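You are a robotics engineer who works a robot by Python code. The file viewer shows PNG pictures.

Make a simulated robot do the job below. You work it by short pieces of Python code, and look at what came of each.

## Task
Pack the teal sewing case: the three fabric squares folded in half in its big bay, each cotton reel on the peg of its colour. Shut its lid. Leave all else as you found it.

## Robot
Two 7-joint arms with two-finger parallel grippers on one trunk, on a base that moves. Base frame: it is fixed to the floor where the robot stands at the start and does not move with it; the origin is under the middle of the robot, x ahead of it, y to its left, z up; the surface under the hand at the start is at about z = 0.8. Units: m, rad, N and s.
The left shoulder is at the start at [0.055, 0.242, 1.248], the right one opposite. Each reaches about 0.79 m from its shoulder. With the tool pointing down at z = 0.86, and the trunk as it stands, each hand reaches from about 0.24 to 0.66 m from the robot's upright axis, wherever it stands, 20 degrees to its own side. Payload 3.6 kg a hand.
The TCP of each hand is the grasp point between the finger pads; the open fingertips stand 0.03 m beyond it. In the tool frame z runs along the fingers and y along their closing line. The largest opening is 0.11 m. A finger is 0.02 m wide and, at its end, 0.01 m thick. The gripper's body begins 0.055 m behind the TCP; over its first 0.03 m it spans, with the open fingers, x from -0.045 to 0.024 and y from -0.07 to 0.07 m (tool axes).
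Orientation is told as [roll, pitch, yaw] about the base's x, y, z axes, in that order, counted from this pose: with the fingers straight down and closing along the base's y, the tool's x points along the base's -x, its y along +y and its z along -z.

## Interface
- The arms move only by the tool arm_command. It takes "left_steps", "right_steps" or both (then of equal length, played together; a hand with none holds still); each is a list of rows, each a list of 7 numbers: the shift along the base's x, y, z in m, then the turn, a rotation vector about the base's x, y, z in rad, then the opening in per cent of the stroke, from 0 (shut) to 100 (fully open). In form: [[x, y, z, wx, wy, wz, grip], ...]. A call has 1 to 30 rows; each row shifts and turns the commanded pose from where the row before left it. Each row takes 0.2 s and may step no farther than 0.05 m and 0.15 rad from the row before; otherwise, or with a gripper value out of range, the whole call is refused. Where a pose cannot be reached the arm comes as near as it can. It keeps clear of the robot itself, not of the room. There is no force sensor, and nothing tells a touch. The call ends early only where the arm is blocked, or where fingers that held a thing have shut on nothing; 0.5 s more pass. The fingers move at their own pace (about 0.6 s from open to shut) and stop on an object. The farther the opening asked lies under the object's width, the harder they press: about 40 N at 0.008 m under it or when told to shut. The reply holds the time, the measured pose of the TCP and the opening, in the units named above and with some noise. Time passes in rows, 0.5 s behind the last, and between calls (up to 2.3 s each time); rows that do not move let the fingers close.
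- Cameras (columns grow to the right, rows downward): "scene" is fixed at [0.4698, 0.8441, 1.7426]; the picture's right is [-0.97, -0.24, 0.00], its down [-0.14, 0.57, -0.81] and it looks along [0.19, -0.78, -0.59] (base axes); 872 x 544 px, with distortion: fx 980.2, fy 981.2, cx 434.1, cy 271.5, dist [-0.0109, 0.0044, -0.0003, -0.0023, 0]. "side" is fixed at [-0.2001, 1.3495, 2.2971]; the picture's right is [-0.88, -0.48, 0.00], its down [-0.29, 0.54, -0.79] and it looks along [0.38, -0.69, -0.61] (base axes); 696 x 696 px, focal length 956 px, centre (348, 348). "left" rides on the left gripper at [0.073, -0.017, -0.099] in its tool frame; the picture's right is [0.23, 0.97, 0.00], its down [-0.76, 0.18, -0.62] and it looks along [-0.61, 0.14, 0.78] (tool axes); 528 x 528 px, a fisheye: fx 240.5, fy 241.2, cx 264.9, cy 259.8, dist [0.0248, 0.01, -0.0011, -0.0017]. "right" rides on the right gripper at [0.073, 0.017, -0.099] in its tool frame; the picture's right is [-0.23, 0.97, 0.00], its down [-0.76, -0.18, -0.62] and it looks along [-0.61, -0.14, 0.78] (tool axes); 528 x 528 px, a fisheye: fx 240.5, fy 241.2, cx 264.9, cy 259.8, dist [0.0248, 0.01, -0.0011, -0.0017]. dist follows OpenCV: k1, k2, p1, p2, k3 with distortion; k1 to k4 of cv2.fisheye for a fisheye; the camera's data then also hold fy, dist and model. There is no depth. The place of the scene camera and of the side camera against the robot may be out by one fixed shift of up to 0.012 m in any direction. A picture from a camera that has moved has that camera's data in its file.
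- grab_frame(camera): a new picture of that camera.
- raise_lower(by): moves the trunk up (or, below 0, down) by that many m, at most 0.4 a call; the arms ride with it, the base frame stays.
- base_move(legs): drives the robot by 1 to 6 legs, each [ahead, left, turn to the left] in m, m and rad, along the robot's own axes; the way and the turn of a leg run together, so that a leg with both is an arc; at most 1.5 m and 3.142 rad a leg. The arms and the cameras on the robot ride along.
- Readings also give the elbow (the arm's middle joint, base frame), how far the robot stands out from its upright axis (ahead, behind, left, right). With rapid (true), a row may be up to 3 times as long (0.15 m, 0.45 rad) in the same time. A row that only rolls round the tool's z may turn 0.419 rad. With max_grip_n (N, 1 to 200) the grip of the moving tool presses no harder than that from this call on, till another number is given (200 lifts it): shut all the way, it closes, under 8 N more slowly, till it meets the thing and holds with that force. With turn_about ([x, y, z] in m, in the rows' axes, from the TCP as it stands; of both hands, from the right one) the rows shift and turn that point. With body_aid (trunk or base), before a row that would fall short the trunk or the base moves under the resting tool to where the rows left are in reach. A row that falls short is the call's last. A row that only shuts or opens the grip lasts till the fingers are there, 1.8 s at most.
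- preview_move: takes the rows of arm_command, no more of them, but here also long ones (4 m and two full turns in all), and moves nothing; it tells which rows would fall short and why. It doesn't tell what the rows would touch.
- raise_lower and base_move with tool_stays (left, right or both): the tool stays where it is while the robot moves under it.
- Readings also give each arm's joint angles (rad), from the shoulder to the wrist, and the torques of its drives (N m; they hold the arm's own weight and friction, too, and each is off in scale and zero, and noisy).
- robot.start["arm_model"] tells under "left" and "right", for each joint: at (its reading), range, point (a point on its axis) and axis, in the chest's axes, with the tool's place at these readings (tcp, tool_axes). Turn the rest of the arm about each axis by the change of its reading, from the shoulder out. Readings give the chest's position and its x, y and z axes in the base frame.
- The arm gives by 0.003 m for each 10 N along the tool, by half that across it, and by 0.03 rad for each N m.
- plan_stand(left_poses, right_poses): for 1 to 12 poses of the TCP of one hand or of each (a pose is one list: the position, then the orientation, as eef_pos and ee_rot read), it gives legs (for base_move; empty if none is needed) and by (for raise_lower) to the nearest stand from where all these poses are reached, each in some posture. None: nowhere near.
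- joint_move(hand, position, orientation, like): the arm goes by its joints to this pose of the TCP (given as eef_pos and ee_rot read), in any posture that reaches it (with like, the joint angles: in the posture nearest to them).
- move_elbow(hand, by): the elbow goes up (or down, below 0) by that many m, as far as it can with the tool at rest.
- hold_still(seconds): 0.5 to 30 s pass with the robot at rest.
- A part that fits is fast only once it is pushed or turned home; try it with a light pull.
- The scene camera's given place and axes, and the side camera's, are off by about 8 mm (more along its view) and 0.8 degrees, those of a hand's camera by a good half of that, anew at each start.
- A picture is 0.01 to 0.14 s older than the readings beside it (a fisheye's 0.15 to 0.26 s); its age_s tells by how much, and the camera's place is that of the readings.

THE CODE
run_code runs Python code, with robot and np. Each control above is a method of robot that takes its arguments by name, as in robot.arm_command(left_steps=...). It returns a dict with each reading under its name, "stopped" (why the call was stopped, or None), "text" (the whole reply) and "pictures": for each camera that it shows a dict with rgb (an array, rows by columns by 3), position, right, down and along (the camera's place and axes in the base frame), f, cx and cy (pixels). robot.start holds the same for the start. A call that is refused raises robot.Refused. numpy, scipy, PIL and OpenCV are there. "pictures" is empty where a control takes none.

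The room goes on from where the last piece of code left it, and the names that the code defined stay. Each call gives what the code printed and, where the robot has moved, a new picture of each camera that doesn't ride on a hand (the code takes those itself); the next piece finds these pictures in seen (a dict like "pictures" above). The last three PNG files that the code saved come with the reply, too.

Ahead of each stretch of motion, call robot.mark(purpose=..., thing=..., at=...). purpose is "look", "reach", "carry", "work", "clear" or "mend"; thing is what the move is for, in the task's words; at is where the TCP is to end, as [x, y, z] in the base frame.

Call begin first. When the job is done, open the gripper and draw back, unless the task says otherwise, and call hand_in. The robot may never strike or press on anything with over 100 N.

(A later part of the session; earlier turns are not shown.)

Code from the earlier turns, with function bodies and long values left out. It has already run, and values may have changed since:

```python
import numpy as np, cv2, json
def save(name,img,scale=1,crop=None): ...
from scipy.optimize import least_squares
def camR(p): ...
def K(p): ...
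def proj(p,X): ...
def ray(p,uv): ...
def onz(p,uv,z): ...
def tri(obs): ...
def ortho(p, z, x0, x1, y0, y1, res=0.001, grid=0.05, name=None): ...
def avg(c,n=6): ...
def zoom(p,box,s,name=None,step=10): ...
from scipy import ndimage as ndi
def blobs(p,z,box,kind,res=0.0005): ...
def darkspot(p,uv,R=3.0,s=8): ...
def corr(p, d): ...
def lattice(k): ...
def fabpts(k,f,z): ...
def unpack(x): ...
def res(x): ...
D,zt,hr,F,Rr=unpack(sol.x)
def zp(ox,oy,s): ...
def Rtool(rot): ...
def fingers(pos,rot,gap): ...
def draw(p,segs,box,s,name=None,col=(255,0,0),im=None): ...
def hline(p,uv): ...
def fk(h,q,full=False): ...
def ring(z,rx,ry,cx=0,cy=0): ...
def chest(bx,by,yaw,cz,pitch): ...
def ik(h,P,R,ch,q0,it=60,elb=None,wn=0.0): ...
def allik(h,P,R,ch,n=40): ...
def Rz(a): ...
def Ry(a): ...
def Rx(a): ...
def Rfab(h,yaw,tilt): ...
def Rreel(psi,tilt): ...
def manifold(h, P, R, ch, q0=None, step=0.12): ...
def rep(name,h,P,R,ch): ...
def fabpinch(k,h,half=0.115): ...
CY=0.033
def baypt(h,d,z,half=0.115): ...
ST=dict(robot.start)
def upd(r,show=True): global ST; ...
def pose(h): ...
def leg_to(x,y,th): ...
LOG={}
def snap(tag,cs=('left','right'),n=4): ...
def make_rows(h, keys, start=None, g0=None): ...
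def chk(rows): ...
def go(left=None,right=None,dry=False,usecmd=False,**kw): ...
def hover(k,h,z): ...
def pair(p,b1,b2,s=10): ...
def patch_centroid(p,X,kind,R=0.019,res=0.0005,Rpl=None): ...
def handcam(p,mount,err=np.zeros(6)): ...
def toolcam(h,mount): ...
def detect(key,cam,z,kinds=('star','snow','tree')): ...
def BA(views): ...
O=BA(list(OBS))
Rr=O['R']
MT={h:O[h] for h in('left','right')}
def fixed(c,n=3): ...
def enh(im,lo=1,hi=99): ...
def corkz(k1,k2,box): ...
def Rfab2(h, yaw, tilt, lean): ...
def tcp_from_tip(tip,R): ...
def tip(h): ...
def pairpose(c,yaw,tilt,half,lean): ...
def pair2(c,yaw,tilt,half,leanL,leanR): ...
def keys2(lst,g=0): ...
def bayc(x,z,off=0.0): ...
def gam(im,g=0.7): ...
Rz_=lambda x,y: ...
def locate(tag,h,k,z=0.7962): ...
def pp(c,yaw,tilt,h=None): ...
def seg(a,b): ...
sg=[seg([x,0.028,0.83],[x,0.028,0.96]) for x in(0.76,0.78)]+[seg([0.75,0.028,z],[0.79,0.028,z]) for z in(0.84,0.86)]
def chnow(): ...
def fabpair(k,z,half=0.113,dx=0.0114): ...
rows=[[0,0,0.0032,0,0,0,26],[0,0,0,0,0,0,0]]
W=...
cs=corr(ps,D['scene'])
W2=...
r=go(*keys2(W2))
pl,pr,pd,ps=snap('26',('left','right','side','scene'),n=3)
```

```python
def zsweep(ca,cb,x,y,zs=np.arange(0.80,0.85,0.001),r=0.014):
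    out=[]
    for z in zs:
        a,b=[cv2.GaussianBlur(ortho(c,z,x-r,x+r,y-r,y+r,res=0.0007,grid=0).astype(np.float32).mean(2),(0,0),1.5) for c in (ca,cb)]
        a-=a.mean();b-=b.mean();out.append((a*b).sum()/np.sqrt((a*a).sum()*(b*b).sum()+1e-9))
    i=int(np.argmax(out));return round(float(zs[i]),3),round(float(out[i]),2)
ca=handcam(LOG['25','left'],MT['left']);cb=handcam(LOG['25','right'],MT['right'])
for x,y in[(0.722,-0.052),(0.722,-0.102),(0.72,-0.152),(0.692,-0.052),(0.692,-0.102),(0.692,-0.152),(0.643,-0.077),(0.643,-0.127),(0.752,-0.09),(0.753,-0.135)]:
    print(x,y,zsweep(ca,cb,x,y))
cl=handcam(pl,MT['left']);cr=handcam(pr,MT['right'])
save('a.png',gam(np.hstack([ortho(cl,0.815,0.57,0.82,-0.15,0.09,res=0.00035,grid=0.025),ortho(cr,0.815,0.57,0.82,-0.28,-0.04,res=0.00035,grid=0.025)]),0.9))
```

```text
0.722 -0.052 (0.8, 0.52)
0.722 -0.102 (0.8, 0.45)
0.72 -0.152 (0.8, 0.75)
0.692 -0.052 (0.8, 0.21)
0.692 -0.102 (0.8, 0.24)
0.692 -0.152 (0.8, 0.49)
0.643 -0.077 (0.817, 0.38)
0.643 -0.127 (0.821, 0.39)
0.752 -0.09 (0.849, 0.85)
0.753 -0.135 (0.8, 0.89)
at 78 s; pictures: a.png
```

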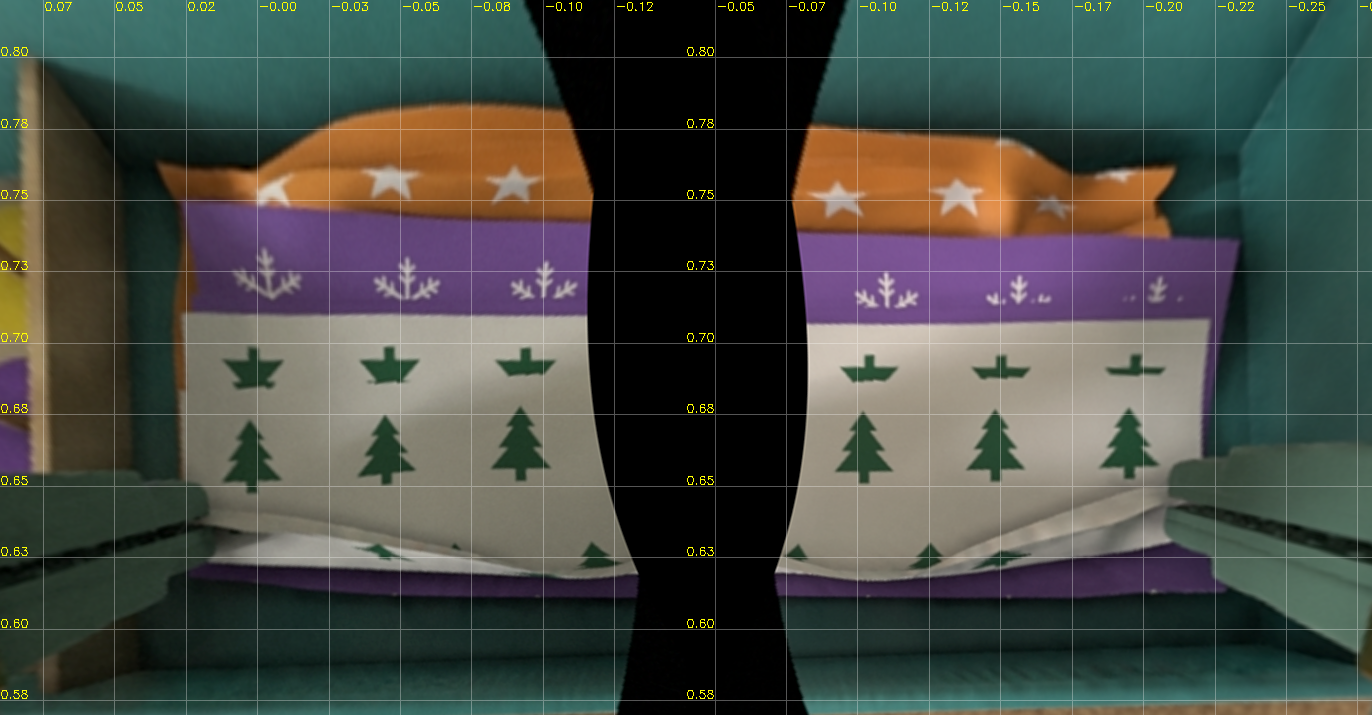

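```python
robot.mark(purpose='mend',thing='white fabric square',at=[0.626,0.017,0.855])
o=0.002
W=[(4,pp(bayc(0.664,0.895,o),CY,0.38)),(7,pp(bayc(0.712,0.952,o),CY,0.46)),(11,pp(bayc(0.756,0.956,o),CY,0.48)),(14,pp(bayc(0.749,0.932,o),CY,0.48)),(17,pp(bayc(0.713,0.916,o),CY,0.46)),(20,pp(bayc(0.670,0.878,o),CY,0.4)),(25,pp(bayc(0.638,0.826,o),CY,0.3))]
r=go(*keys2(W))
pl,pr,pd,ps=snap('27',('left','right','side','scene'),n=3)
cl=handcam(pl,MT['left']);cr=handcam(pr,MT['right'])
save('a.png',gam(np.hstack([ortho(cl,0.808,0.57,0.82,-0.15,0.09,res=0.00035,grid=0.025),ortho(cr,0.808,0.57,0.82,-0.28,-0.04,res=0.00035,grid=0.025)]),0.9))
```

```text
{'left_steps': (25, np.float64(0.0286), np.float64(0.031)), 'right_steps': (25, np.float64(0.0286), np.float64(0.031))}
stopped: None | t 83.9 | base [0.0986, 0.0973, -0.278] chest [0.1566, 0.079, 1.1685] 0.158 out [0.64, 0.32, 0.38, 0.44]
  left [0.6253, 0.0157, 0.8549] [-0.3, 0.002, 1.604] gap 0.0019 q [1.58, 0.33, -1.78, 1.62, -2.53, 1.62, -0.34] el [0.551, 0.294, 1.112] tq [17.47, -0.8, 6.55, 1.02, -0.42, -0.11, 0.04]
  right [0.6321, -0.212, 0.8547] [0.305, 0.007, -1.543] gap 0.0019 q [1.46, 0.54, -1.56, 1.45, -2.37, 1.38, -1.29] el [0.3308, -0.364, 1.0881] tq [19.86, 0.58, 8.42, 1.86, -0.13, -0.09, -0.17]
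{"left joints allow a turn about the tool's z of": [2.967, -3.491], "right joints allow a turn about the tool's z of": [4.538, -1.92]} []
at 84 s; pictures: scene, side, a.png
```

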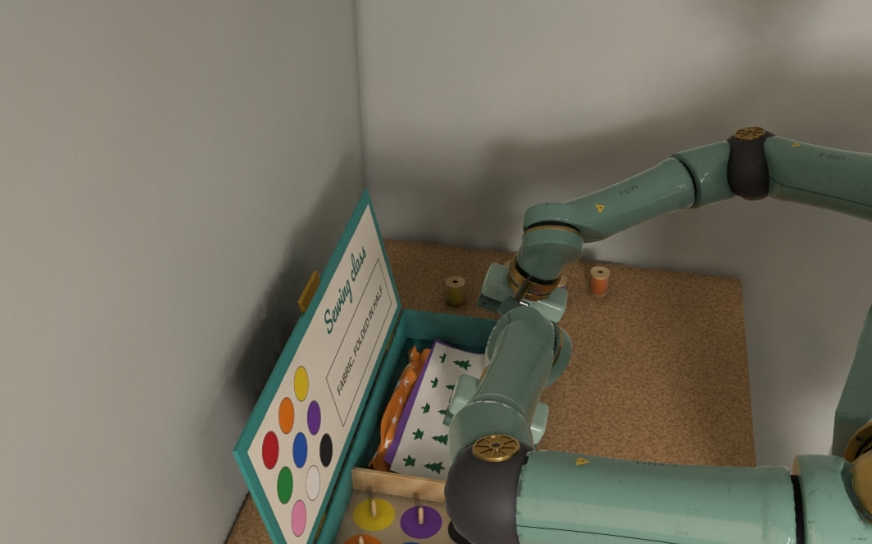

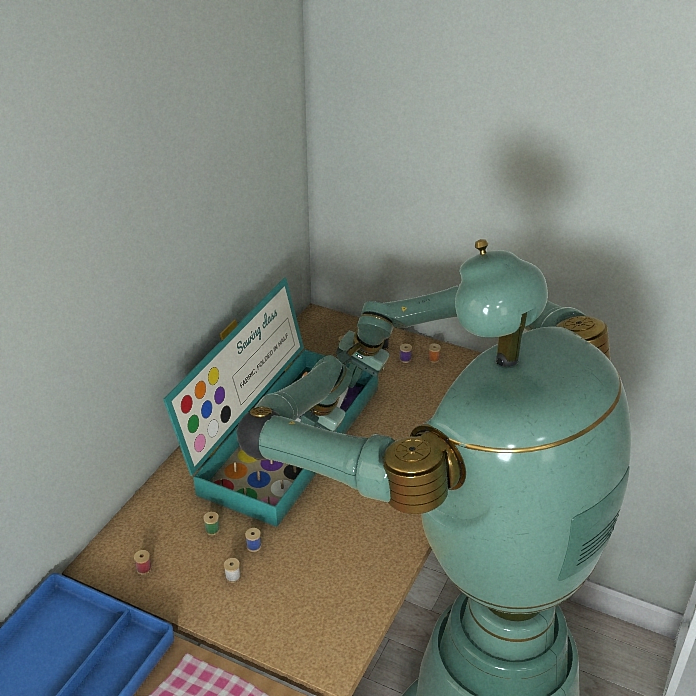

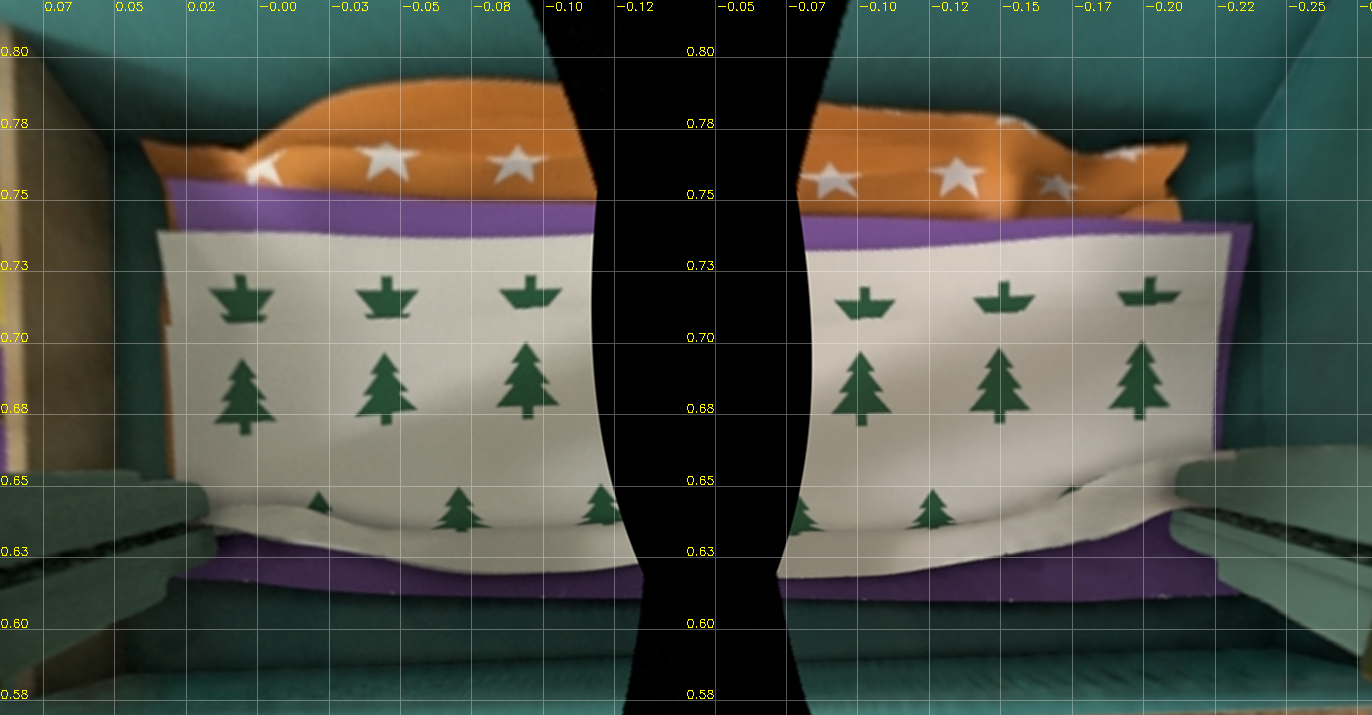

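```python
robot.mark(purpose='clear',thing='white fabric square',at=[0.62,0.016,0.91])
W3=[(2,pp(bayc(0.636,0.826,o),CY,0.27)),(4,pp(bayc(0.630,0.832,o),CY,0.18)),(8,pp(bayc(0.625,0.88,o),CY,0.12))]
KL,KR=keys2(W3,13)
r=go(KL,KR,max_grip_n=200)
pl,pr,pd,ps=snap('28',('left','right','side','scene'),n=4)
cl=handcam(pl,MT['left']);cr=handcam(pr,MT['right'])
save('a.png',gam(np.hstack([ortho(cl,0.808,0.57,0.82,-0.15,0.09,res=0.00035,grid=0.025),ortho(cr,0.808,0.57,0.82,-0.28,-0.04,res=0.00035,grid=0.025)]),0.9))
save('b.png',gam(np.hstack([zoom(pl,(100,0,400,300),2.3,step=20),zoom(pr,(120,0,420,300),2.3,step=20)]),0.9))
```

```text
{'left_steps': (8, np.float64(0.0152), np.float64(0.045)), 'right_steps': (8, np.float64(0.0152), np.float64(0.045))}
stopped: None | t 86.1 | base [0.0986, 0.0974, -0.278] chest [0.1566, 0.0791, 1.1685] 0.158 out [0.64, 0.32, 0.39, 0.42]
  left [0.6172, 0.0153, 0.9105] [-0.126, -0.002, 1.601] gap 0.0139 q [1.67, 0.35, -1.69, 1.6, -2.29, 1.72, -0.51] el [0.5551, 0.2982, 1.1422] tq [17.3, -0.31, 6.83, 0.56, -0.12, -0.2, 0.1]
  right [0.625, -0.2107, 0.9092] [0.119, -0.002, -1.534] gap 0.0147 q [1.62, 0.48, -1.61, 1.37, -2.21, 1.63, -1.47] el [0.3511, -0.3521, 1.132] tq [21.96, 0.46, 7.91, 1.36, -0.01, 0.07, -0.18]
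{"left joints allow a turn about the tool's z of": [2.618, -3.84], "right joints allow a turn about the tool's z of": [4.712, -1.571]} []
at 86 s; pictures: scene, side, a.png, b.png
```

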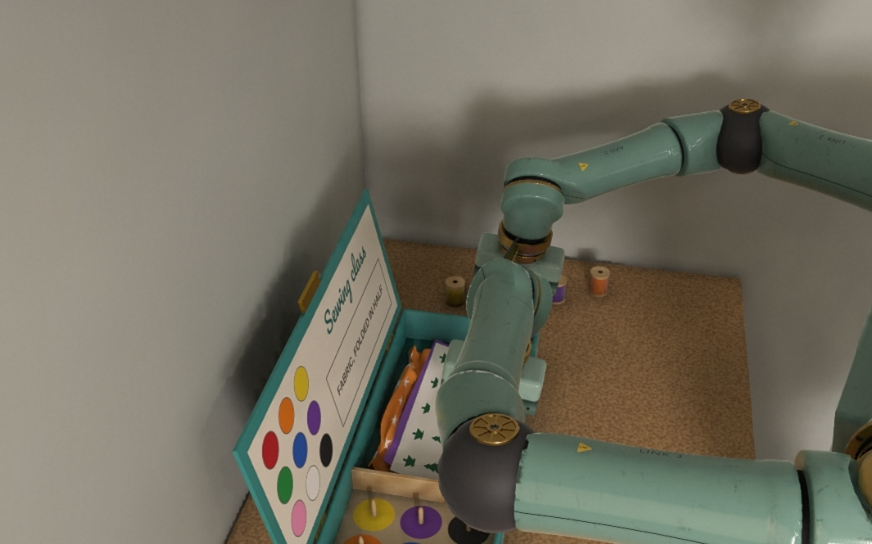

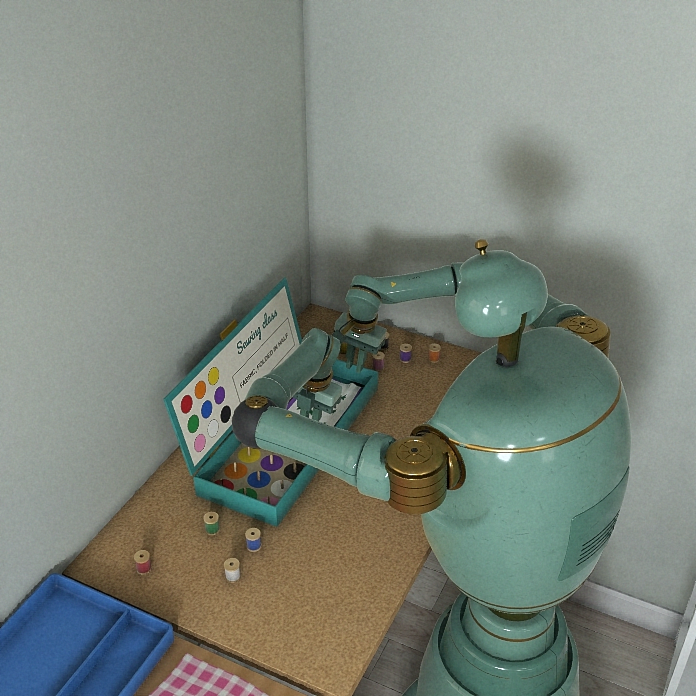

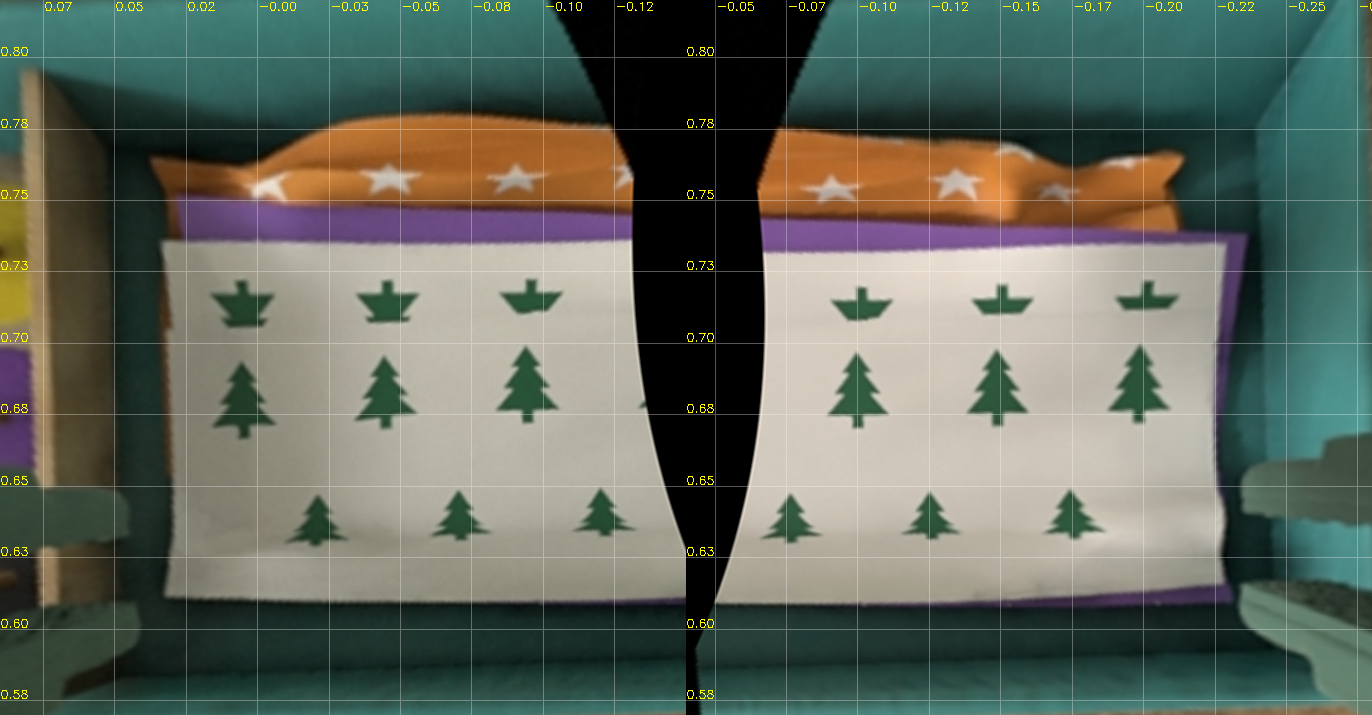

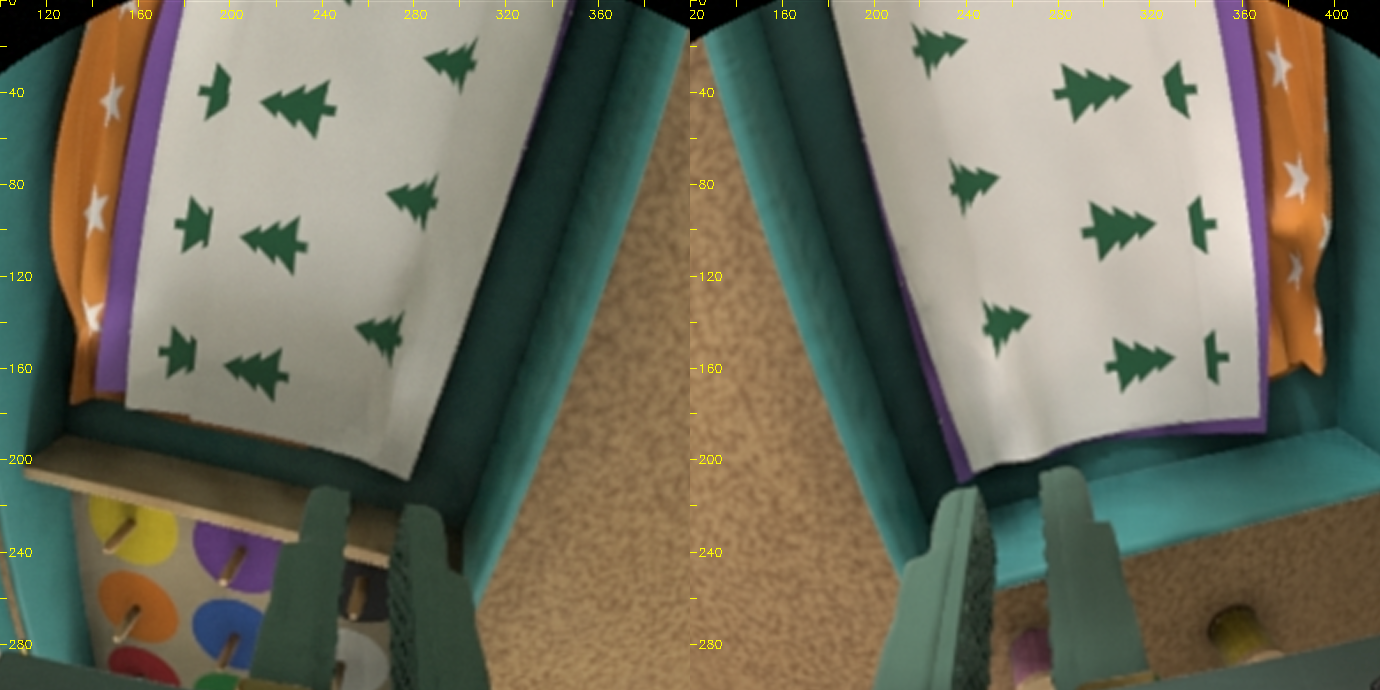

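```python
GRID={'red':(1,1),'orange':(1,0),'yellow':(1,-1),'green':(0,1),'blue':(0,0),'purple':(0,-1),'pink':(-1,1),'white':(-1,0),'black':(-1,-1)}
BD=np.array([0.6765,0.146,0.802,0.033,0.058,0.057,0.025]) # x,y,z,yaw,dx,dy,r
def peg(k,B=None):
    B=BD if B is None else B;i,j=GRID[k];c,s=np.cos(B[3]),np.sin(B[3])
    return np.array([B[0]+c*i*B[4]-s*j*B[5],B[1]+s*i*B[4]+c*j*B[5],B[2]])
def sample(p,P):
    uv=proj(p,P.reshape(-1,3)).astype(np.float32)
    return cv2.remap(p['f32'],uv[:,0].reshape(P.shape[:-1]),uv[:,1].reshape(P.shape[:-1]),cv2.INTER_CUBIC),uv.reshape(P.shape[:-1]+(2,))
def circle_edges(p,c,r,w=0.004,n=72,sig=4,minc=8):
    if 'f32' not in p: p['f32']=p['rgb'].astype(np.float32)
    a=np.arange(n)*2*np.pi/n;rs=np.linspace(r-w,r+w,41)
    P=np.stack([c[0]+np.cos(a)[:,None]*rs,c[1]+np.sin(a)[:,None]*rs,np.full((n,41),c[2])],-1)
    v,uv=sample(p,P)
    g=np.linalg.norm(ndi.gaussian_filter1d(v,sig*0.002/w*0.5+1,axis=1,order=1,mode='nearest'),axis=2)
    out=[]
    for i in range(n):
        j=int(np.argmax(g[i]))
        if j<3 or j>37: continue
        d=0.5*(g[i,j-1]-g[i,j+1])/(g[i,j-1]-2*g[i,j]+g[i,j+1]-1e-9)
        u=uv[i,j]+d*(uv[i,j+1]-uv[i,j-1])/2
        cin,cout=v[i,max(j-9,0)],v[i,min(j+9,40)]
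        if np.linalg.norm(cin-cout)<minc or not(2<u[0]<p['rgb'].shape[1]-3 and 2<u[1]<p['rgb'].shape[0]-3): continue
        out.append((u,cin,cout))
    return out
def rays(p,U):
    U=np.array(U,float)
    if p.get('model')!='fisheye': return np.array([ray(p,u) for u in U])
    x=(U[:,0]-p['cx'])/p['f'];y=(U[:,1]-p['cy'])/p['fy'];td=np.hypot(x,y);th=td.copy();k=p['dist']
    for i in range(10): th=td/(1+k[0]*th**2+k[1]*th**4+k[2]*th**6+k[3]*th**8)
    return np.c_[np.sin(th)*x/td,np.sin(th)*y/td,np.cos(th)]@camR(p)
def hit(p,Dc,z):
    d=Dc@camR(p);o=np.array(p['position']);return o+d*((z-o[2])/d[:,2])[:,None]
def camrays(p,U): return rays(p,U)@np.linalg.inv(camR(p))
def disc_obs(cam,names,w=0.004,B=None):
    out={}
    for k in names:
        e=circle_edges(cam,peg(k,B),(BD if B is None else B)[6],w)
        if len(e)<12: continue
        cin=np.array([x[1] for x in e]);co=np.array([x[2] for x in e])
        ch=lambda c:c/(c.sum(1,keepdims=True)+30)
        ok=(np.linalg.norm(ch(cin)-np.median(ch(cin),0),axis=1)<0.05)&(co[:,0]>=co[:,1]*0.97)&(co[:,1]>=co[:,2]*0.97)&(co[:,0]<co[:,2]*2.0)
        U=np.array([x[0] for x in e])[ok]
        if len(U)>=10: out[k]=U
    return out
views=[('11','left'),('11','right'),('0','left'),('1','right'),('0','scene'),('0','side')]
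EV={v:np.zeros(6) for v in views}
def vcam(v,e=None): return corr(LOG[v],D[v[1]]) if v[1] in('scene','side') else handcam(LOG[v],MT[v[1]],(O['E'][v] if v in O['E'] else EV[v]) if e is None else e)
for it,w in enumerate((0.007,0.004,0.003)):
    ob={v:disc_obs(vcam(v),GRID,w) for v in views};dc={v:{k:camrays(vcam(v),U) for k,U in ob[v].items()} for v in views}
    def rs(x):
        B=x[:7];r=[]
        for n,v in enumerate(views):
            c=vcam(v,x[7+6*n:13+6*n]) if n<2 else vcam(v)
            for k,d in dc[v].items(): r.append((np.linalg.norm(hit(c,d,B[2])[:,:2]-peg(k,B)[:2],axis=1)-B[6])/(0.0003 if n<2 else 0.0008))
        r.append(x[7:]/np.tile([.003]*3+[.008]*3,2));return np.concatenate(r)
    s=least_squares(rs,np.r_[BD,EV[views[0]],EV[views[1]]],loss='cauchy',x_scale=0.01)
    BD=s.x[:7];EV[views[0]]=s.x[7:13];EV[views[1]]=s.x[13:19]
    print(BD,EV[views[0]],EV[views[1]],np.median(np.abs(s.fun)),{v:sum(len(u) for u in ob[v].values()) for v in views})
ims=[]
for v in views[:2]:
    c=vcam(v);im=ortho(c,BD[2],0.56,0.80,0.03,0.26,res=0.00035,grid=0)
    for k,U in ob[v].items():
        for P in hit(c,camrays(c,U),BD[2]): cv2.circle(im,(int((0.26-P[1])/0.00035),int((0.80-P[0])/0.00035)),1,(255,255,0),-1)
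    for k in GRID:
        P=peg(k);cv2.drawMarker(im,(int((0.26-P[1])/0.00035),int((0.80-P[0])/0.00035)),(255,0,0),0,10)
    ims.append(im)
save('a.png',np.hstack(ims))
```

```text
[0.6762 0.1457 0.8022 0.0349 0.0585 0.0564 0.0251] [ 0.0014 -0.0013 -0.0007  0.0026 -0.0026 -0.0004] [ 0.0011  0.0008  0.0013  0.0068 -0.0022  0.0018] 0.3503231631581897 {('11', 'left'): 617, ('11', 'right'): 565, ('0', 'left'): 385, ('1', 'right'): 249, ('0', 'scene'): 197, ('0', 'side'): 319}
[0.6762 0.1457 0.8022 0.0348 0.0585 0.0564 0.0252] [ 0.0015 -0.0016 -0.0002  0.0044 -0.0019 -0.0006] [ 0.0013  0.0008  0.0014  0.0065 -0.0014  0.0019] 0.4463800792097484 {('11', 'left'): 621, ('11', 'right'): 585, ('0', 'left'): 293, ('1', 'right'): 213, ('0', 'scene'): 202, ('0', 'side'): 333}
[0.6761 0.1457 0.8022 0.0354 0.0585 0.0564 0.0252] [ 0.0014 -0.0012 -0.0003  0.0027 -0.0021 -0.0005] [ 0.001   0.0009  0.0011  0.0056 -0.0026  0.0026] 0.4558807128857146 {('11', 'left'): 528, ('11', 'right'): 521, ('0', 'left'): 261, ('1', 'right'): 204, ('0', 'scene'): 182, ('0', 'side'): 319}
at 86 s; pictures: a.png
```

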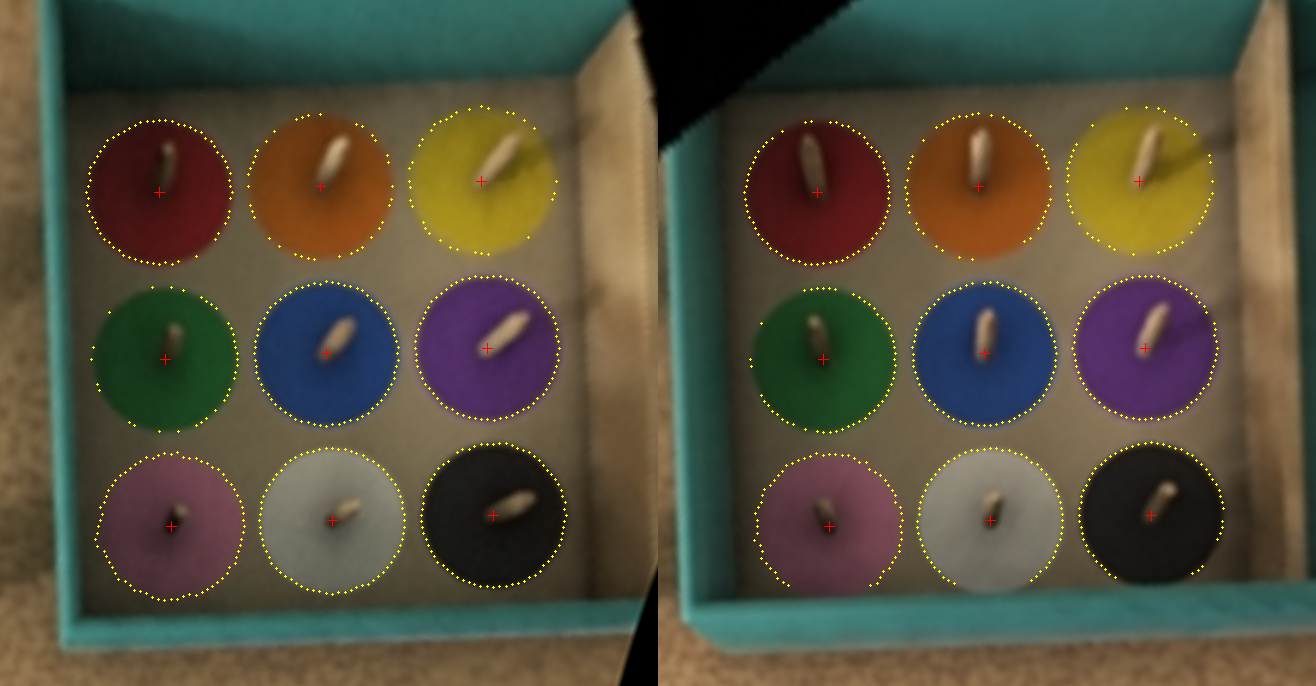

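```python
c=vcam(('11','left'));c2=handcam(LOG['2','right'],MT['right'],O['E']['2','right'])
X=Rr['blue'];print(X)
i1=ortho(c,0.835,X[0]-0.025,X[0]+0.025,X[1]-0.025,X[1]+0.025,res=0.0001,grid=0.005)
i2=ortho(c2,0.835,X[0]-0.025,X[0]+0.025,X[1]-0.025,X[1]+0.025,res=0.0001,grid=0.005)
i3=cv2.resize(zoom(c2,(435,100,515,180),6.25),(i1.shape[1],i1.shape[0]))
save('a.png',np.hstack([i1,i2,i3]))
# pegs seen from the side by the left camera
c=handcam(LOG['25','left'],MT['left'])
save('b.png',gam(np.hstack([zoom(LOG['28','left'],(130,205,270,305),7),zoom(LOG['0','scene'],(400,495,480,540),7*100/45)[:700,:500]])))
for h,pts in {'left':[('step',(145.5,219.5),-1),('step out',(134.5,220),-1),('tip out',(160.5,199.5),-1),('root out',(97,271),-1)]}.items():
    tc=toolcam(h,MT[h])
    for n,u,s in pts:
        d=ray(tc,u);o=tc['position'];print(n,o+d*(0.0094-o[0])/d[0])
```

```text
[0.5868 0.3044 0.8341]
step [ 0.0094 -0.0635  0.0035]
step out [ 0.0094 -0.0689  0.0014]
tip out [ 0.0094 -0.0641  0.0278]
root out [ 0.0094 -0.0681 -0.0385]
at 86 s; pictures: a.png, b.png
```

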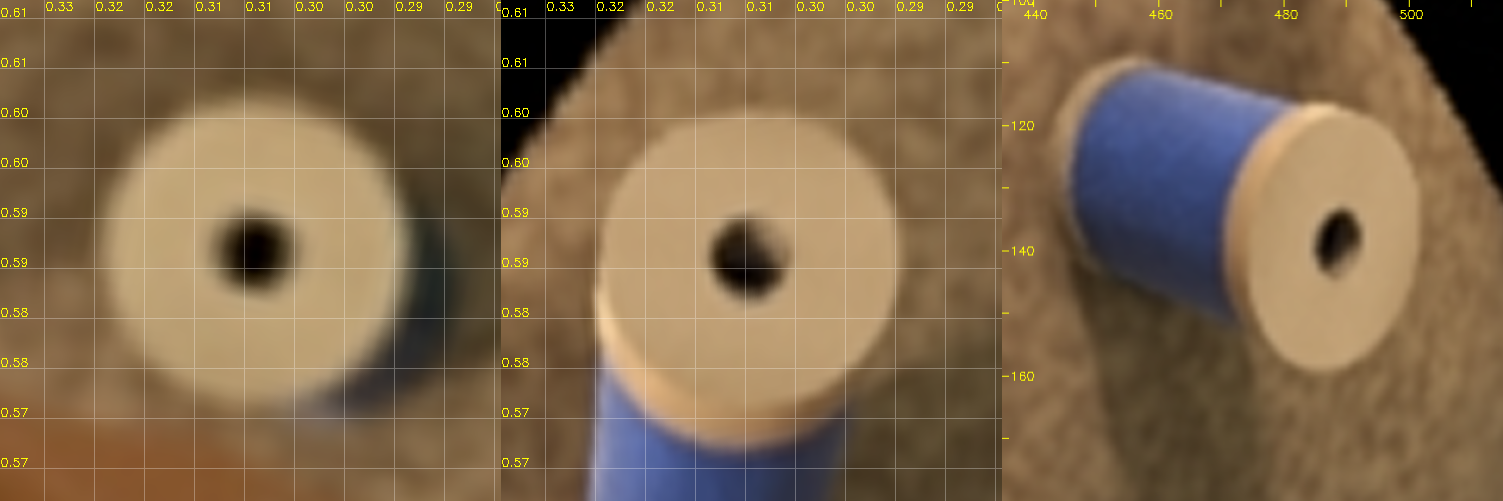

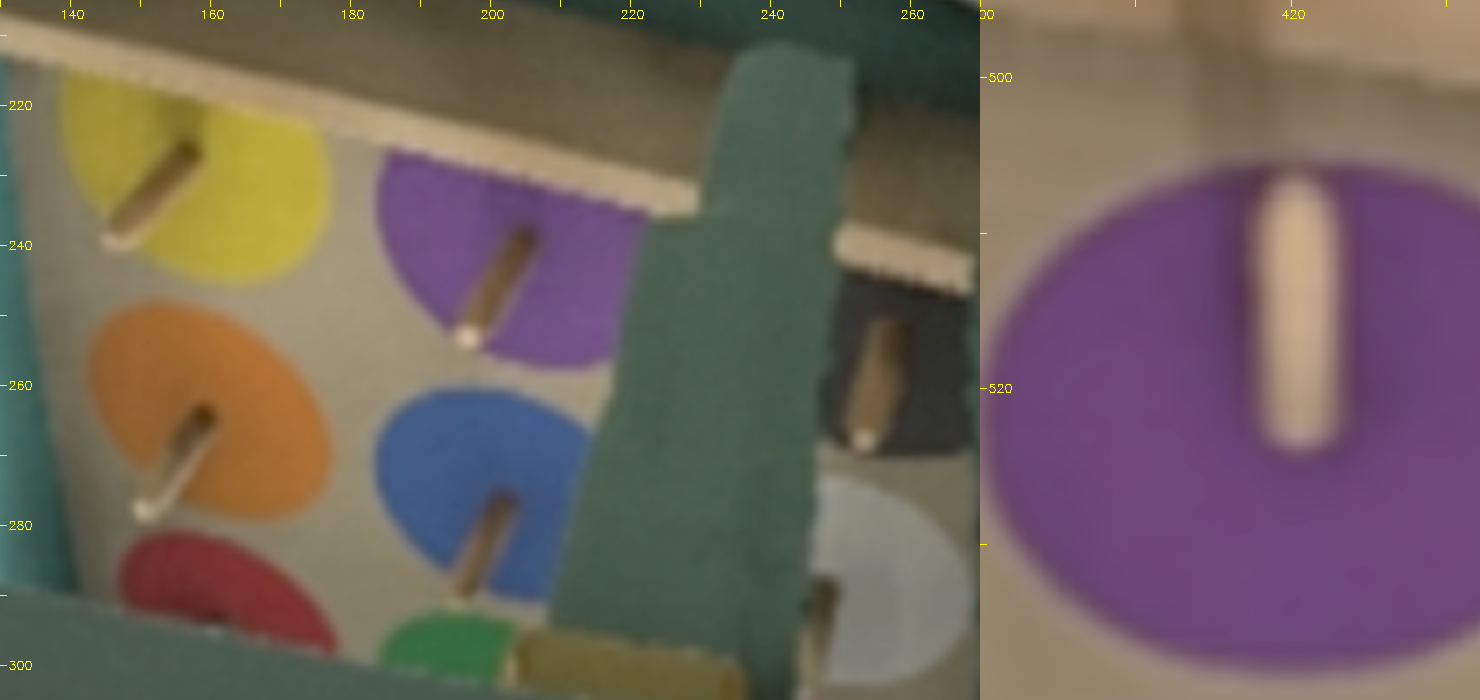

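```python
TILT=0.52;GP=0.019   # grasp point along the tool's z, on the top flange
ZTOP=0.835
def reelpose(P,psi,z,tilt=TILT):
    R=Rreel(psi,tilt);return np.array([P[0],P[1],z])-GP*R[:,2],R
def chest2(bx,by,yaw,cz=1.169,pitch=0.163,fx=0.061):
    return np.array([bx+fx*np.cos(yaw),by+fx*np.sin(yaw),cz]),Rz(yaw)@Ry(pitch)
def quick(h,P,R,ch):
    q0=np.array([1.5,0.3,-1.6,1.4,-2.3,1.3,0.0]);best=None
    for j7 in (0.0,1.2):
        q0[6]=j7;q,e,el=ik(h,P,R,ch,q0,it=40)
        if e<1e-3 and q[5]>0: return q,el
    return None
hand={k:'right' for k in('orange','purple','pink','black','yellow')};hand.update({k:'left' for k in('blue','white','green','red')})
psiP={'orange':0.55,'yellow':0.5,'purple':0.5,'black':0.3,'pink':0.3,'blue':-0.2,'white':-0.2,'green':0.3,'red':0.3}
psiG={'orange':-0.9,'purple':-0.6,'pink':-0.3,'black':-0.5,'yellow':-0.3,'blue':0,'white':0,'green':0,'red':0.2}
for stand in [(0.10,0.10,-0.1),(0.10,0.14,-0.1),(0.10,0.14,0.0),(0.10,0.14,0.1),(0.10,0.10,0.1)]:
    ch=chest2(*stand);print(stand)
    for k,h in hand.items():
        o_=[]
        for P,ps_,z in((Rr[k],psiG[k],0.834),(peg(k),psiP[k],0.84),(peg(k),psiP[k],0.92)):
            s=quick(h,*reelpose(P,ps_,z),ch)
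            o_.append('NONE' if s is None else 'j2 %.1f j4 %.1f j5 %.1f j6 %.1f j7 %.1f ely %.2f'%(*s[0][[1,3,4,5,6]],s[1][1]))
        print('  ',k,' | '.join(o_))
```

```text
(0.1, 0.1, -0.1)
   orange j2 1.4 j4 1.9 j5 -2.7 j6 1.3 j7 1.3 ely -0.45 | j2 -0.1 j4 0.9 j5 -2.4 j6 1.1 j7 0.2 ely -0.12 | j2 -0.1 j4 1.0 j5 -2.4 j6 1.3 j7 0.2 ely -0.13
   purple j2 1.2 j4 1.8 j5 -2.6 j6 1.2 j7 1.1 ely -0.44 | j2 0.2 j4 1.4 j5 -2.6 j6 1.2 j7 0.4 ely -0.21 | j2 0.2 j4 1.5 j5 -2.5 j6 1.4 j7 0.4 ely -0.22
   pink j2 1.1 j4 1.7 j5 -2.6 j6 1.1 j7 0.8 ely -0.43 | j2 -0.1 j4 1.4 j5 -2.7 j6 1.4 j7 0.9 ely -0.11 | j2 -0.1 j4 1.5 j5 -2.7 j6 1.6 j7 0.8 ely -0.11
   black j2 1.1 j4 1.5 j5 -2.4 j6 1.1 j7 0.8 ely -0.42 | j2 0.2 j4 1.7 j5 -2.8 j6 1.5 j7 0.8 ely -0.22 | j2 0.2 j4 1.8 j5 -2.7 j6 1.6 j7 0.7 ely -0.23
   yellow j2 0.8 j4 1.2 j5 -2.4 j6 1.1 j7 0.4 ely -0.37 | j2 0.1 j4 1.1 j5 -2.4 j6 1.1 j7 0.2 ely -0.17 | j2 0.1 j4 1.2 j5 -2.4 j6 1.3 j7 0.2 ely -0.18
   blue NONE | j2 0.5 j4 1.7 j5 -2.8 j6 1.5 j7 0.9 ely 0.44 | j2 0.6 j4 1.8 j5 -2.7 j6 1.6 j7 0.8 ely 0.44
   white NONE | j2 0.5 j4 2.0 j5 -2.8 j6 1.4 j7 1.2 ely 0.43 | j2 0.6 j4 2.1 j5 -2.7 j6 1.6 j7 1.0 ely 0.45
   green j2 0.9 j4 1.9 j5 -2.7 j6 1.3 j7 1.0 ely 0.54 | j2 0.5 j4 1.8 j5 -2.7 j6 1.6 j7 1.4 ely 0.43 | j2 0.5 j4 1.8 j5 -2.6 j6 1.7 j7 1.3 ely 0.44
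   red j2 1.0 j4 1.5 j5 -2.5 j6 1.1 j7 0.7 ely 0.57 | j2 0.4 j4 1.5 j5 -2.6 j6 1.4 j7 1.3 ely 0.41 | j2 0.5 j4 1.6 j5 -2.6 j6 1.7 j7 1.1 ely 0.43
(0.1, 0.14, -0.1)
   orange j2 1.4 j4 1.8 j5 -2.7 j6 1.2 j7 1.2 ely -0.42 | j2 0.0 j4 1.0 j5 -2.4 j6 1.1 j7 0.2 ely -0.12 | j2 0.1 j4 1.2 j5 -2.3 j6 1.3 j7 0.1 ely -0.13
   purple j2 1.3 j4 1.7 j5 -2.6 j6 1.1 j7 0.9 ely -0.41 | j2 0.3 j4 1.5 j5 -2.6 j6 1.2 j7 0.4 ely -0.20 | j2 0.3 j4 1.6 j5 -2.5 j6 1.4 j7 0.4 ely -0.21
   pink j2 1.1 j4 1.7 j5 -2.5 j6 1.1 j7 0.7 ely -0.39 | j2 -0.0 j4 1.5 j5 -2.7 j6 1.4 j7 0.9 ely -0.11 | j2 0.0 j4 1.6 j5 -2.7 j6 1.6 j7 0.8 ely -0.12
   black j2 1.1 j4 1.3 j5 -2.4 j6 1.0 j7 0.6 ely -0.38 | j2 0.3 j4 1.8 j5 -2.8 j6 1.4 j7 0.8 ely -0.22 | j2 0.4 j4 1.9 j5 -2.7 j6 1.6 j7 0.7 ely -0.22
   yellow j2 0.8 j4 1.1 j5 -2.3 j6 1.0 j7 0.3 ely -0.34 | j2 0.2 j4 1.2 j5 -2.4 j6 1.1 j7 0.2 ely -0.16 | j2 0.2 j4 1.3 j5 -2.4 j6 1.3 j7 0.2 ely -0.18
   blue NONE | j2 0.4 j4 1.7 j5 -2.7 j6 1.4 j7 1.0 ely 0.44 | j2 0.4 j4 1.8 j5 -2.7 j6 1.6 j7 0.8 ely 0.45
   white NONE | j2 0.4 j4 1.9 j5 -2.7 j6 1.4 j7 1.3 ely 0.43 | j2 0.4 j4 2.0 j5 -2.7 j6 1.6 j7 1.1 ely 0.45
   green j2 0.8 j4 1.8 j5 -2.7 j6 1.2 j7 1.1 ely 0.55 | j2 0.4 j4 1.7 j5 -2.7 j6 1.6 j7 1.4 ely 0.43 | j2 0.4 j4 1.8 j5 -2.6 j6 1.7 j7 1.3 ely 0.44
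   red j2 1.0 j4 1.5 j5 -2.5 j6 1.1 j7 0.8 ely 0.59 | j2 0.3 j4 1.4 j5 -2.6 j6 1.5 j7 1.3 ely 0.41 | j2 0.4 j4 1.5 j5 -2.6 j6 1.7 j7 1.1 ely 0.43
(0.1, 0.14, 0.0)
   orange j2 1.6 j4 1.9 j5 -2.7 j6 1.2 j7 1.2 ely -0.41 | j2 0.2 j4 1.2 j5 -2.5 j6 1.2 j7 0.3 ely -0.14 | j2 0.2 j4 1.3 j5 -2.4 j6 1.3 j7 0.2 ely -0.15
   purple j2 1.4 j4 1.8 j5 -2.6 j6 1.1 j7 1.0 ely -0.41 | j2 0.5 j4 1.6 j5 -2.6 j6 1.2 j7 0.5 ely -0.21 | j2 0.5 j4 1.7 j5 -2.5 j6 1.4 j7 0.4 ely -0.22
   pink j2 1.3 j4 1.8 j5 -2.5 j6 1.0 j7 0.7 ely -0.40 | j2 0.1 j4 1.6 j5 -2.7 j6 1.4 j7 1.0 ely -0.11 | j2 0.1 j4 1.7 j5 -2.7 j6 1.7 j7 0.8 ely -0.12
   black j2 1.3 j4 1.4 j5 -2.4 j6 1.0 j7 0.7 ely -0.39 | j2 0.5 j4 1.9 j5 -2.8 j6 1.4 j7 1.0 ely -0.22 | j2 0.5 j4 2.0 j5 -2.7 j6 1.6 j7 0.8 ely -0.23
   yellow j2 1.0 j4 1.2 j5 -2.3 j6 1.0 j7 0.4 ely -0.35 | j2 0.4 j4 1.3 j5 -2.5 j6 1.2 j7 0.3 ely -0.18 | j2 0.4 j4 1.4 j5 -2.4 j6 1.3 j7 0.3 ely -0.19
   blue j2 0.6 j4 2.1 j5 -2.8 j6 1.3 j7 1.5 ely 0.55 | j2 0.3 j4 1.5 j5 -2.8 j6 1.4 j7 0.8 ely 0.43 | j2 0.3 j4 1.6 j5 -2.7 j6 1.6 j7 0.8 ely 0.44
   white j2 0.9 j4 2.2 j5 -2.8 j6 1.2 j7 1.3 ely 0.62 | j2 0.2 j4 1.8 j5 -2.7 j6 1.4 j7 1.2 ely 0.43 | j2 0.3 j4 1.9 j5 -2.8 j6 1.7 j7 0.9 ely 0.45
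   green j2 0.7 j4 1.7 j5 -2.8 j6 1.4 j7 0.8 ely 0.55 | j2 0.2 j4 1.5 j5 -2.6 j6 1.5 j7 1.4 ely 0.42 | j2 0.3 j4 1.6 j5 -2.5 j6 1.6 j7 1.3 ely 0.44
   red j2 0.8 j4 1.4 j5 -2.6 j6 1.2 j7 0.7 ely 0.58 | j2 0.2 j4 1.3 j5 -2.5 j6 1.4 j7 1.2 ely 0.40 | j2 0.2 j4 1.4 j5 -2.6 j6 1.6 j7 1.1 ely 0.42
(0.1, 0.14, 0.1)
   orange j2 1.7 j4 1.9 j5 -2.7 j6 1.1 j7 1.3 ely -0.41 | j2 0.4 j4 1.4 j5 -2.5 j6 1.2 j7 0.4 ely -0.15 | j2 0.4 j4 1.5 j5 -2.4 j6 1.3 j7 0.3 ely -0.16
   purple j2 1.6 j4 1.8 j5 -2.6 j6 1.0 j7 1.1 ely -0.40 | j2 0.6 j4 1.7 j5 -2.6 j6 1.2 j7 0.5 ely -0.22 | j2 0.6 j4 1.8 j5 -2.5 j6 1.4 j7 0.5 ely -0.23
   pink j2 1.5 j4 1.8 j5 -2.5 j6 1.0 j7 0.8 ely -0.39 | j2 0.2 j4 1.7 j5 -2.7 j6 1.4 j7 1.2 ely -0.10 | j2 0.3 j4 1.8 j5 -2.8 j6 1.7 j7 0.9 ely -0.12
   black j2 1.4 j4 1.5 j5 -2.3 j6 0.9 j7 0.7 ely -0.39 | j2 0.6 j4 2.0 j5 -2.7 j6 1.3 j7 1.2 ely -0.21 | j2 0.6 j4 2.1 j5 -2.7 j6 1.6 j7 0.8 ely -0.23
   yellow j2 1.2 j4 1.3 j5 -2.3 j6 1.0 j7 0.5 ely -0.36 | j2 0.5 j4 1.5 j5 -2.5 j6 1.2 j7 0.4 ely -0.19 | j2 0.6 j4 1.6 j5 -2.4 j6 1.3 j7 0.3 ely -0.20
   blue j2 0.5 j4 2.0 j5 -2.7 j6 1.3 j7 1.4 ely 0.55 | j2 0.1 j4 1.4 j5 -2.7 j6 1.4 j7 0.7 ely 0.42 | j2 0.1 j4 1.5 j5 -2.6 j6 1.5 j7 0.7 ely 0.43
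   white j2 0.9 j4 2.1 j5 -2.8 j6 1.3 j7 1.0 ely 0.63 | j2 0.2 j4 1.7 j5 -2.8 j6 1.4 j7 1.0 ely 0.44 | j2 0.2 j4 1.8 j5 -2.7 j6 1.7 j7 0.8 ely 0.45
   green j2 0.5 j4 1.6 j5 -2.8 j6 1.4 j7 0.8 ely 0.54 | j2 0.1 j4 1.4 j5 -2.6 j6 1.5 j7 1.3 ely 0.42 | j2 0.1 j4 1.5 j5 -2.6 j6 1.7 j7 1.1 ely 0.43
   red j2 0.6 j4 1.3 j5 -2.6 j6 1.2 j7 0.6 ely 0.57 | j2 0.0 j4 1.1 j5 -2.6 j6 1.5 j7 1.0 ely 0.39 | j2 0.1 j4 1.2 j5 -2.7 j6 1.7 j7 0.9 ely 0.41
(0.1, 0.1, 0.1)
   orange j2 1.7 j4 2.0 j5 -2.8 j6 1.3 j7 1.4 ely -0.45 | j2 0.3 j4 1.3 j5 -2.5 j6 1.2 j7 0.4 ely -0.15 | j2 0.3 j4 1.4 j5 -2.4 j6 1.3 j7 0.3 ely -0.16
   purple j2 1.6 j4 1.9 j5 -2.7 j6 1.1 j7 1.1 ely -0.44 | j2 0.5 j4 1.7 j5 -2.7 j6 1.3 j7 0.6 ely -0.23 | j2 0.5 j4 1.8 j5 -2.6 j6 1.4 j7 0.5 ely -0.23
   pink j2 1.4 j4 1.9 j5 -2.6 j6 1.1 j7 0.9 ely -0.43 | j2 0.1 j4 1.6 j5 -2.8 j6 1.5 j7 1.1 ely -0.11 | j2 0.2 j4 1.7 j5 -2.7 j6 1.7 j7 0.9 ely -0.12
   black j2 1.4 j4 1.6 j5 -2.5 j6 1.0 j7 0.8 ely -0.43 | j2 0.4 j4 1.9 j5 -2.7 j6 1.3 j7 1.2 ely -0.21 | j2 0.5 j4 2.0 j5 -2.7 j6 1.7 j7 0.9 ely -0.23
   yellow j2 1.2 j4 1.4 j5 -2.4 j6 1.0 j7 0.6 ely -0.39 | j2 0.4 j4 1.4 j5 -2.5 j6 1.2 j7 0.4 ely -0.20 | j2 0.4 j4 1.5 j5 -2.4 j6 1.3 j7 0.4 ely -0.21
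   blue j2 0.7 j4 2.0 j5 -2.8 j6 1.2 j7 1.3 ely 0.54 | j2 0.2 j4 1.5 j5 -2.7 j6 1.4 j7 0.7 ely 0.42 | j2 0.3 j4 1.6 j5 -2.6 j6 1.5 j7 0.7 ely 0.43
   white j2 1.0 j4 2.1 j5 -2.8 j6 1.3 j7 0.9 ely 0.61 | j2 0.3 j4 1.8 j5 -2.7 j6 1.4 j7 1.0 ely 0.43 | j2 0.3 j4 1.8 j5 -2.7 j6 1.6 j7 0.8 ely 0.45
   green j2 0.6 j4 1.6 j5 -2.7 j6 1.3 j7 0.7 ely 0.52 | j2 0.2 j4 1.5 j5 -2.6 j6 1.5 j7 1.3 ely 0.42 | j2 0.3 j4 1.6 j5 -2.6 j6 1.7 j7 1.1 ely 0.43
   red j2 0.7 j4 1.3 j5 -2.5 j6 1.2 j7 0.5 ely 0.54 | j2 0.1 j4 1.2 j5 -2.6 j6 1.4 j7 1.0 ely 0.39 | j2 0.2 j4 1.3 j5 -2.7 j6 1.7 j7 0.9 ely 0.40
at 86 s; pictures: none, as the robot has not moved
```

```python
robot.mark(purpose='reach',thing='orange cotton reel',at=reelpose(Rr['orange'],psiG['orange'],0.8335)[0].tolist())
ST['robot x, y, heading']=[0.0986,0.0973,-0.282]
r=upd(robot.base_move(legs=[leg_to(0.095,0.14,0.05)],tool_stays='right'))
print(r['text'][-400:])
```

```text
stopped: None | t 89.5 | base [0.0945, 0.1363, 0.054] chest [0.1552, 0.141, 1.1687] 0.164 out [0.57, 0.31, 0.39, 0.58]
  left [0.6112, 0.2315, 0.9105] [-0.126, -0.002, 1.934] gap 0.0139 q [1.67, 0.35, -1.7, 1.6, -2.29, 1.72, -0.51] el [0.4599, 0.478, 1.142] tq [17.52, -0.66, 6.96, 0.31, -0.24, -0.17, 0.06]
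  right [0.6261, -0.21, 0.9096] [0.117, -0.003, -1.534] gap 0.0147 q [1.6, 1.13, -1.6, 1.72, -2.2, 1.59, -1.41] el [0.3588, -0.36, 1.143] tq [15.48, 1.17, 8.23, 1.16, -0.1, -0.02, -0.16]
126, -1.6, 1.719, -2.199, 1.59, -1.412]
right_joint torques: [15.48, 1.17, 8.23, 1.16, -0.1, -0.02, -0.16]
right_elbow: [0.3588, -0.36, 1.143]
trunk travel left (down, up): [-0.282, 0.481]
robot x, y, heading: [0.0945, 0.1363, 0.054]
stands out: [0.57, 0.31, 0.39, 0.58]
chest position: [0.1552, 0.141, 1.1687]
chest axes: [[0.9851, 0.0502, -0.1645], [-0.0509, 0.9987, 0.0], [0.1643, 0.0084, 0.9864]]
at 90 s; pictures: scene, side
```

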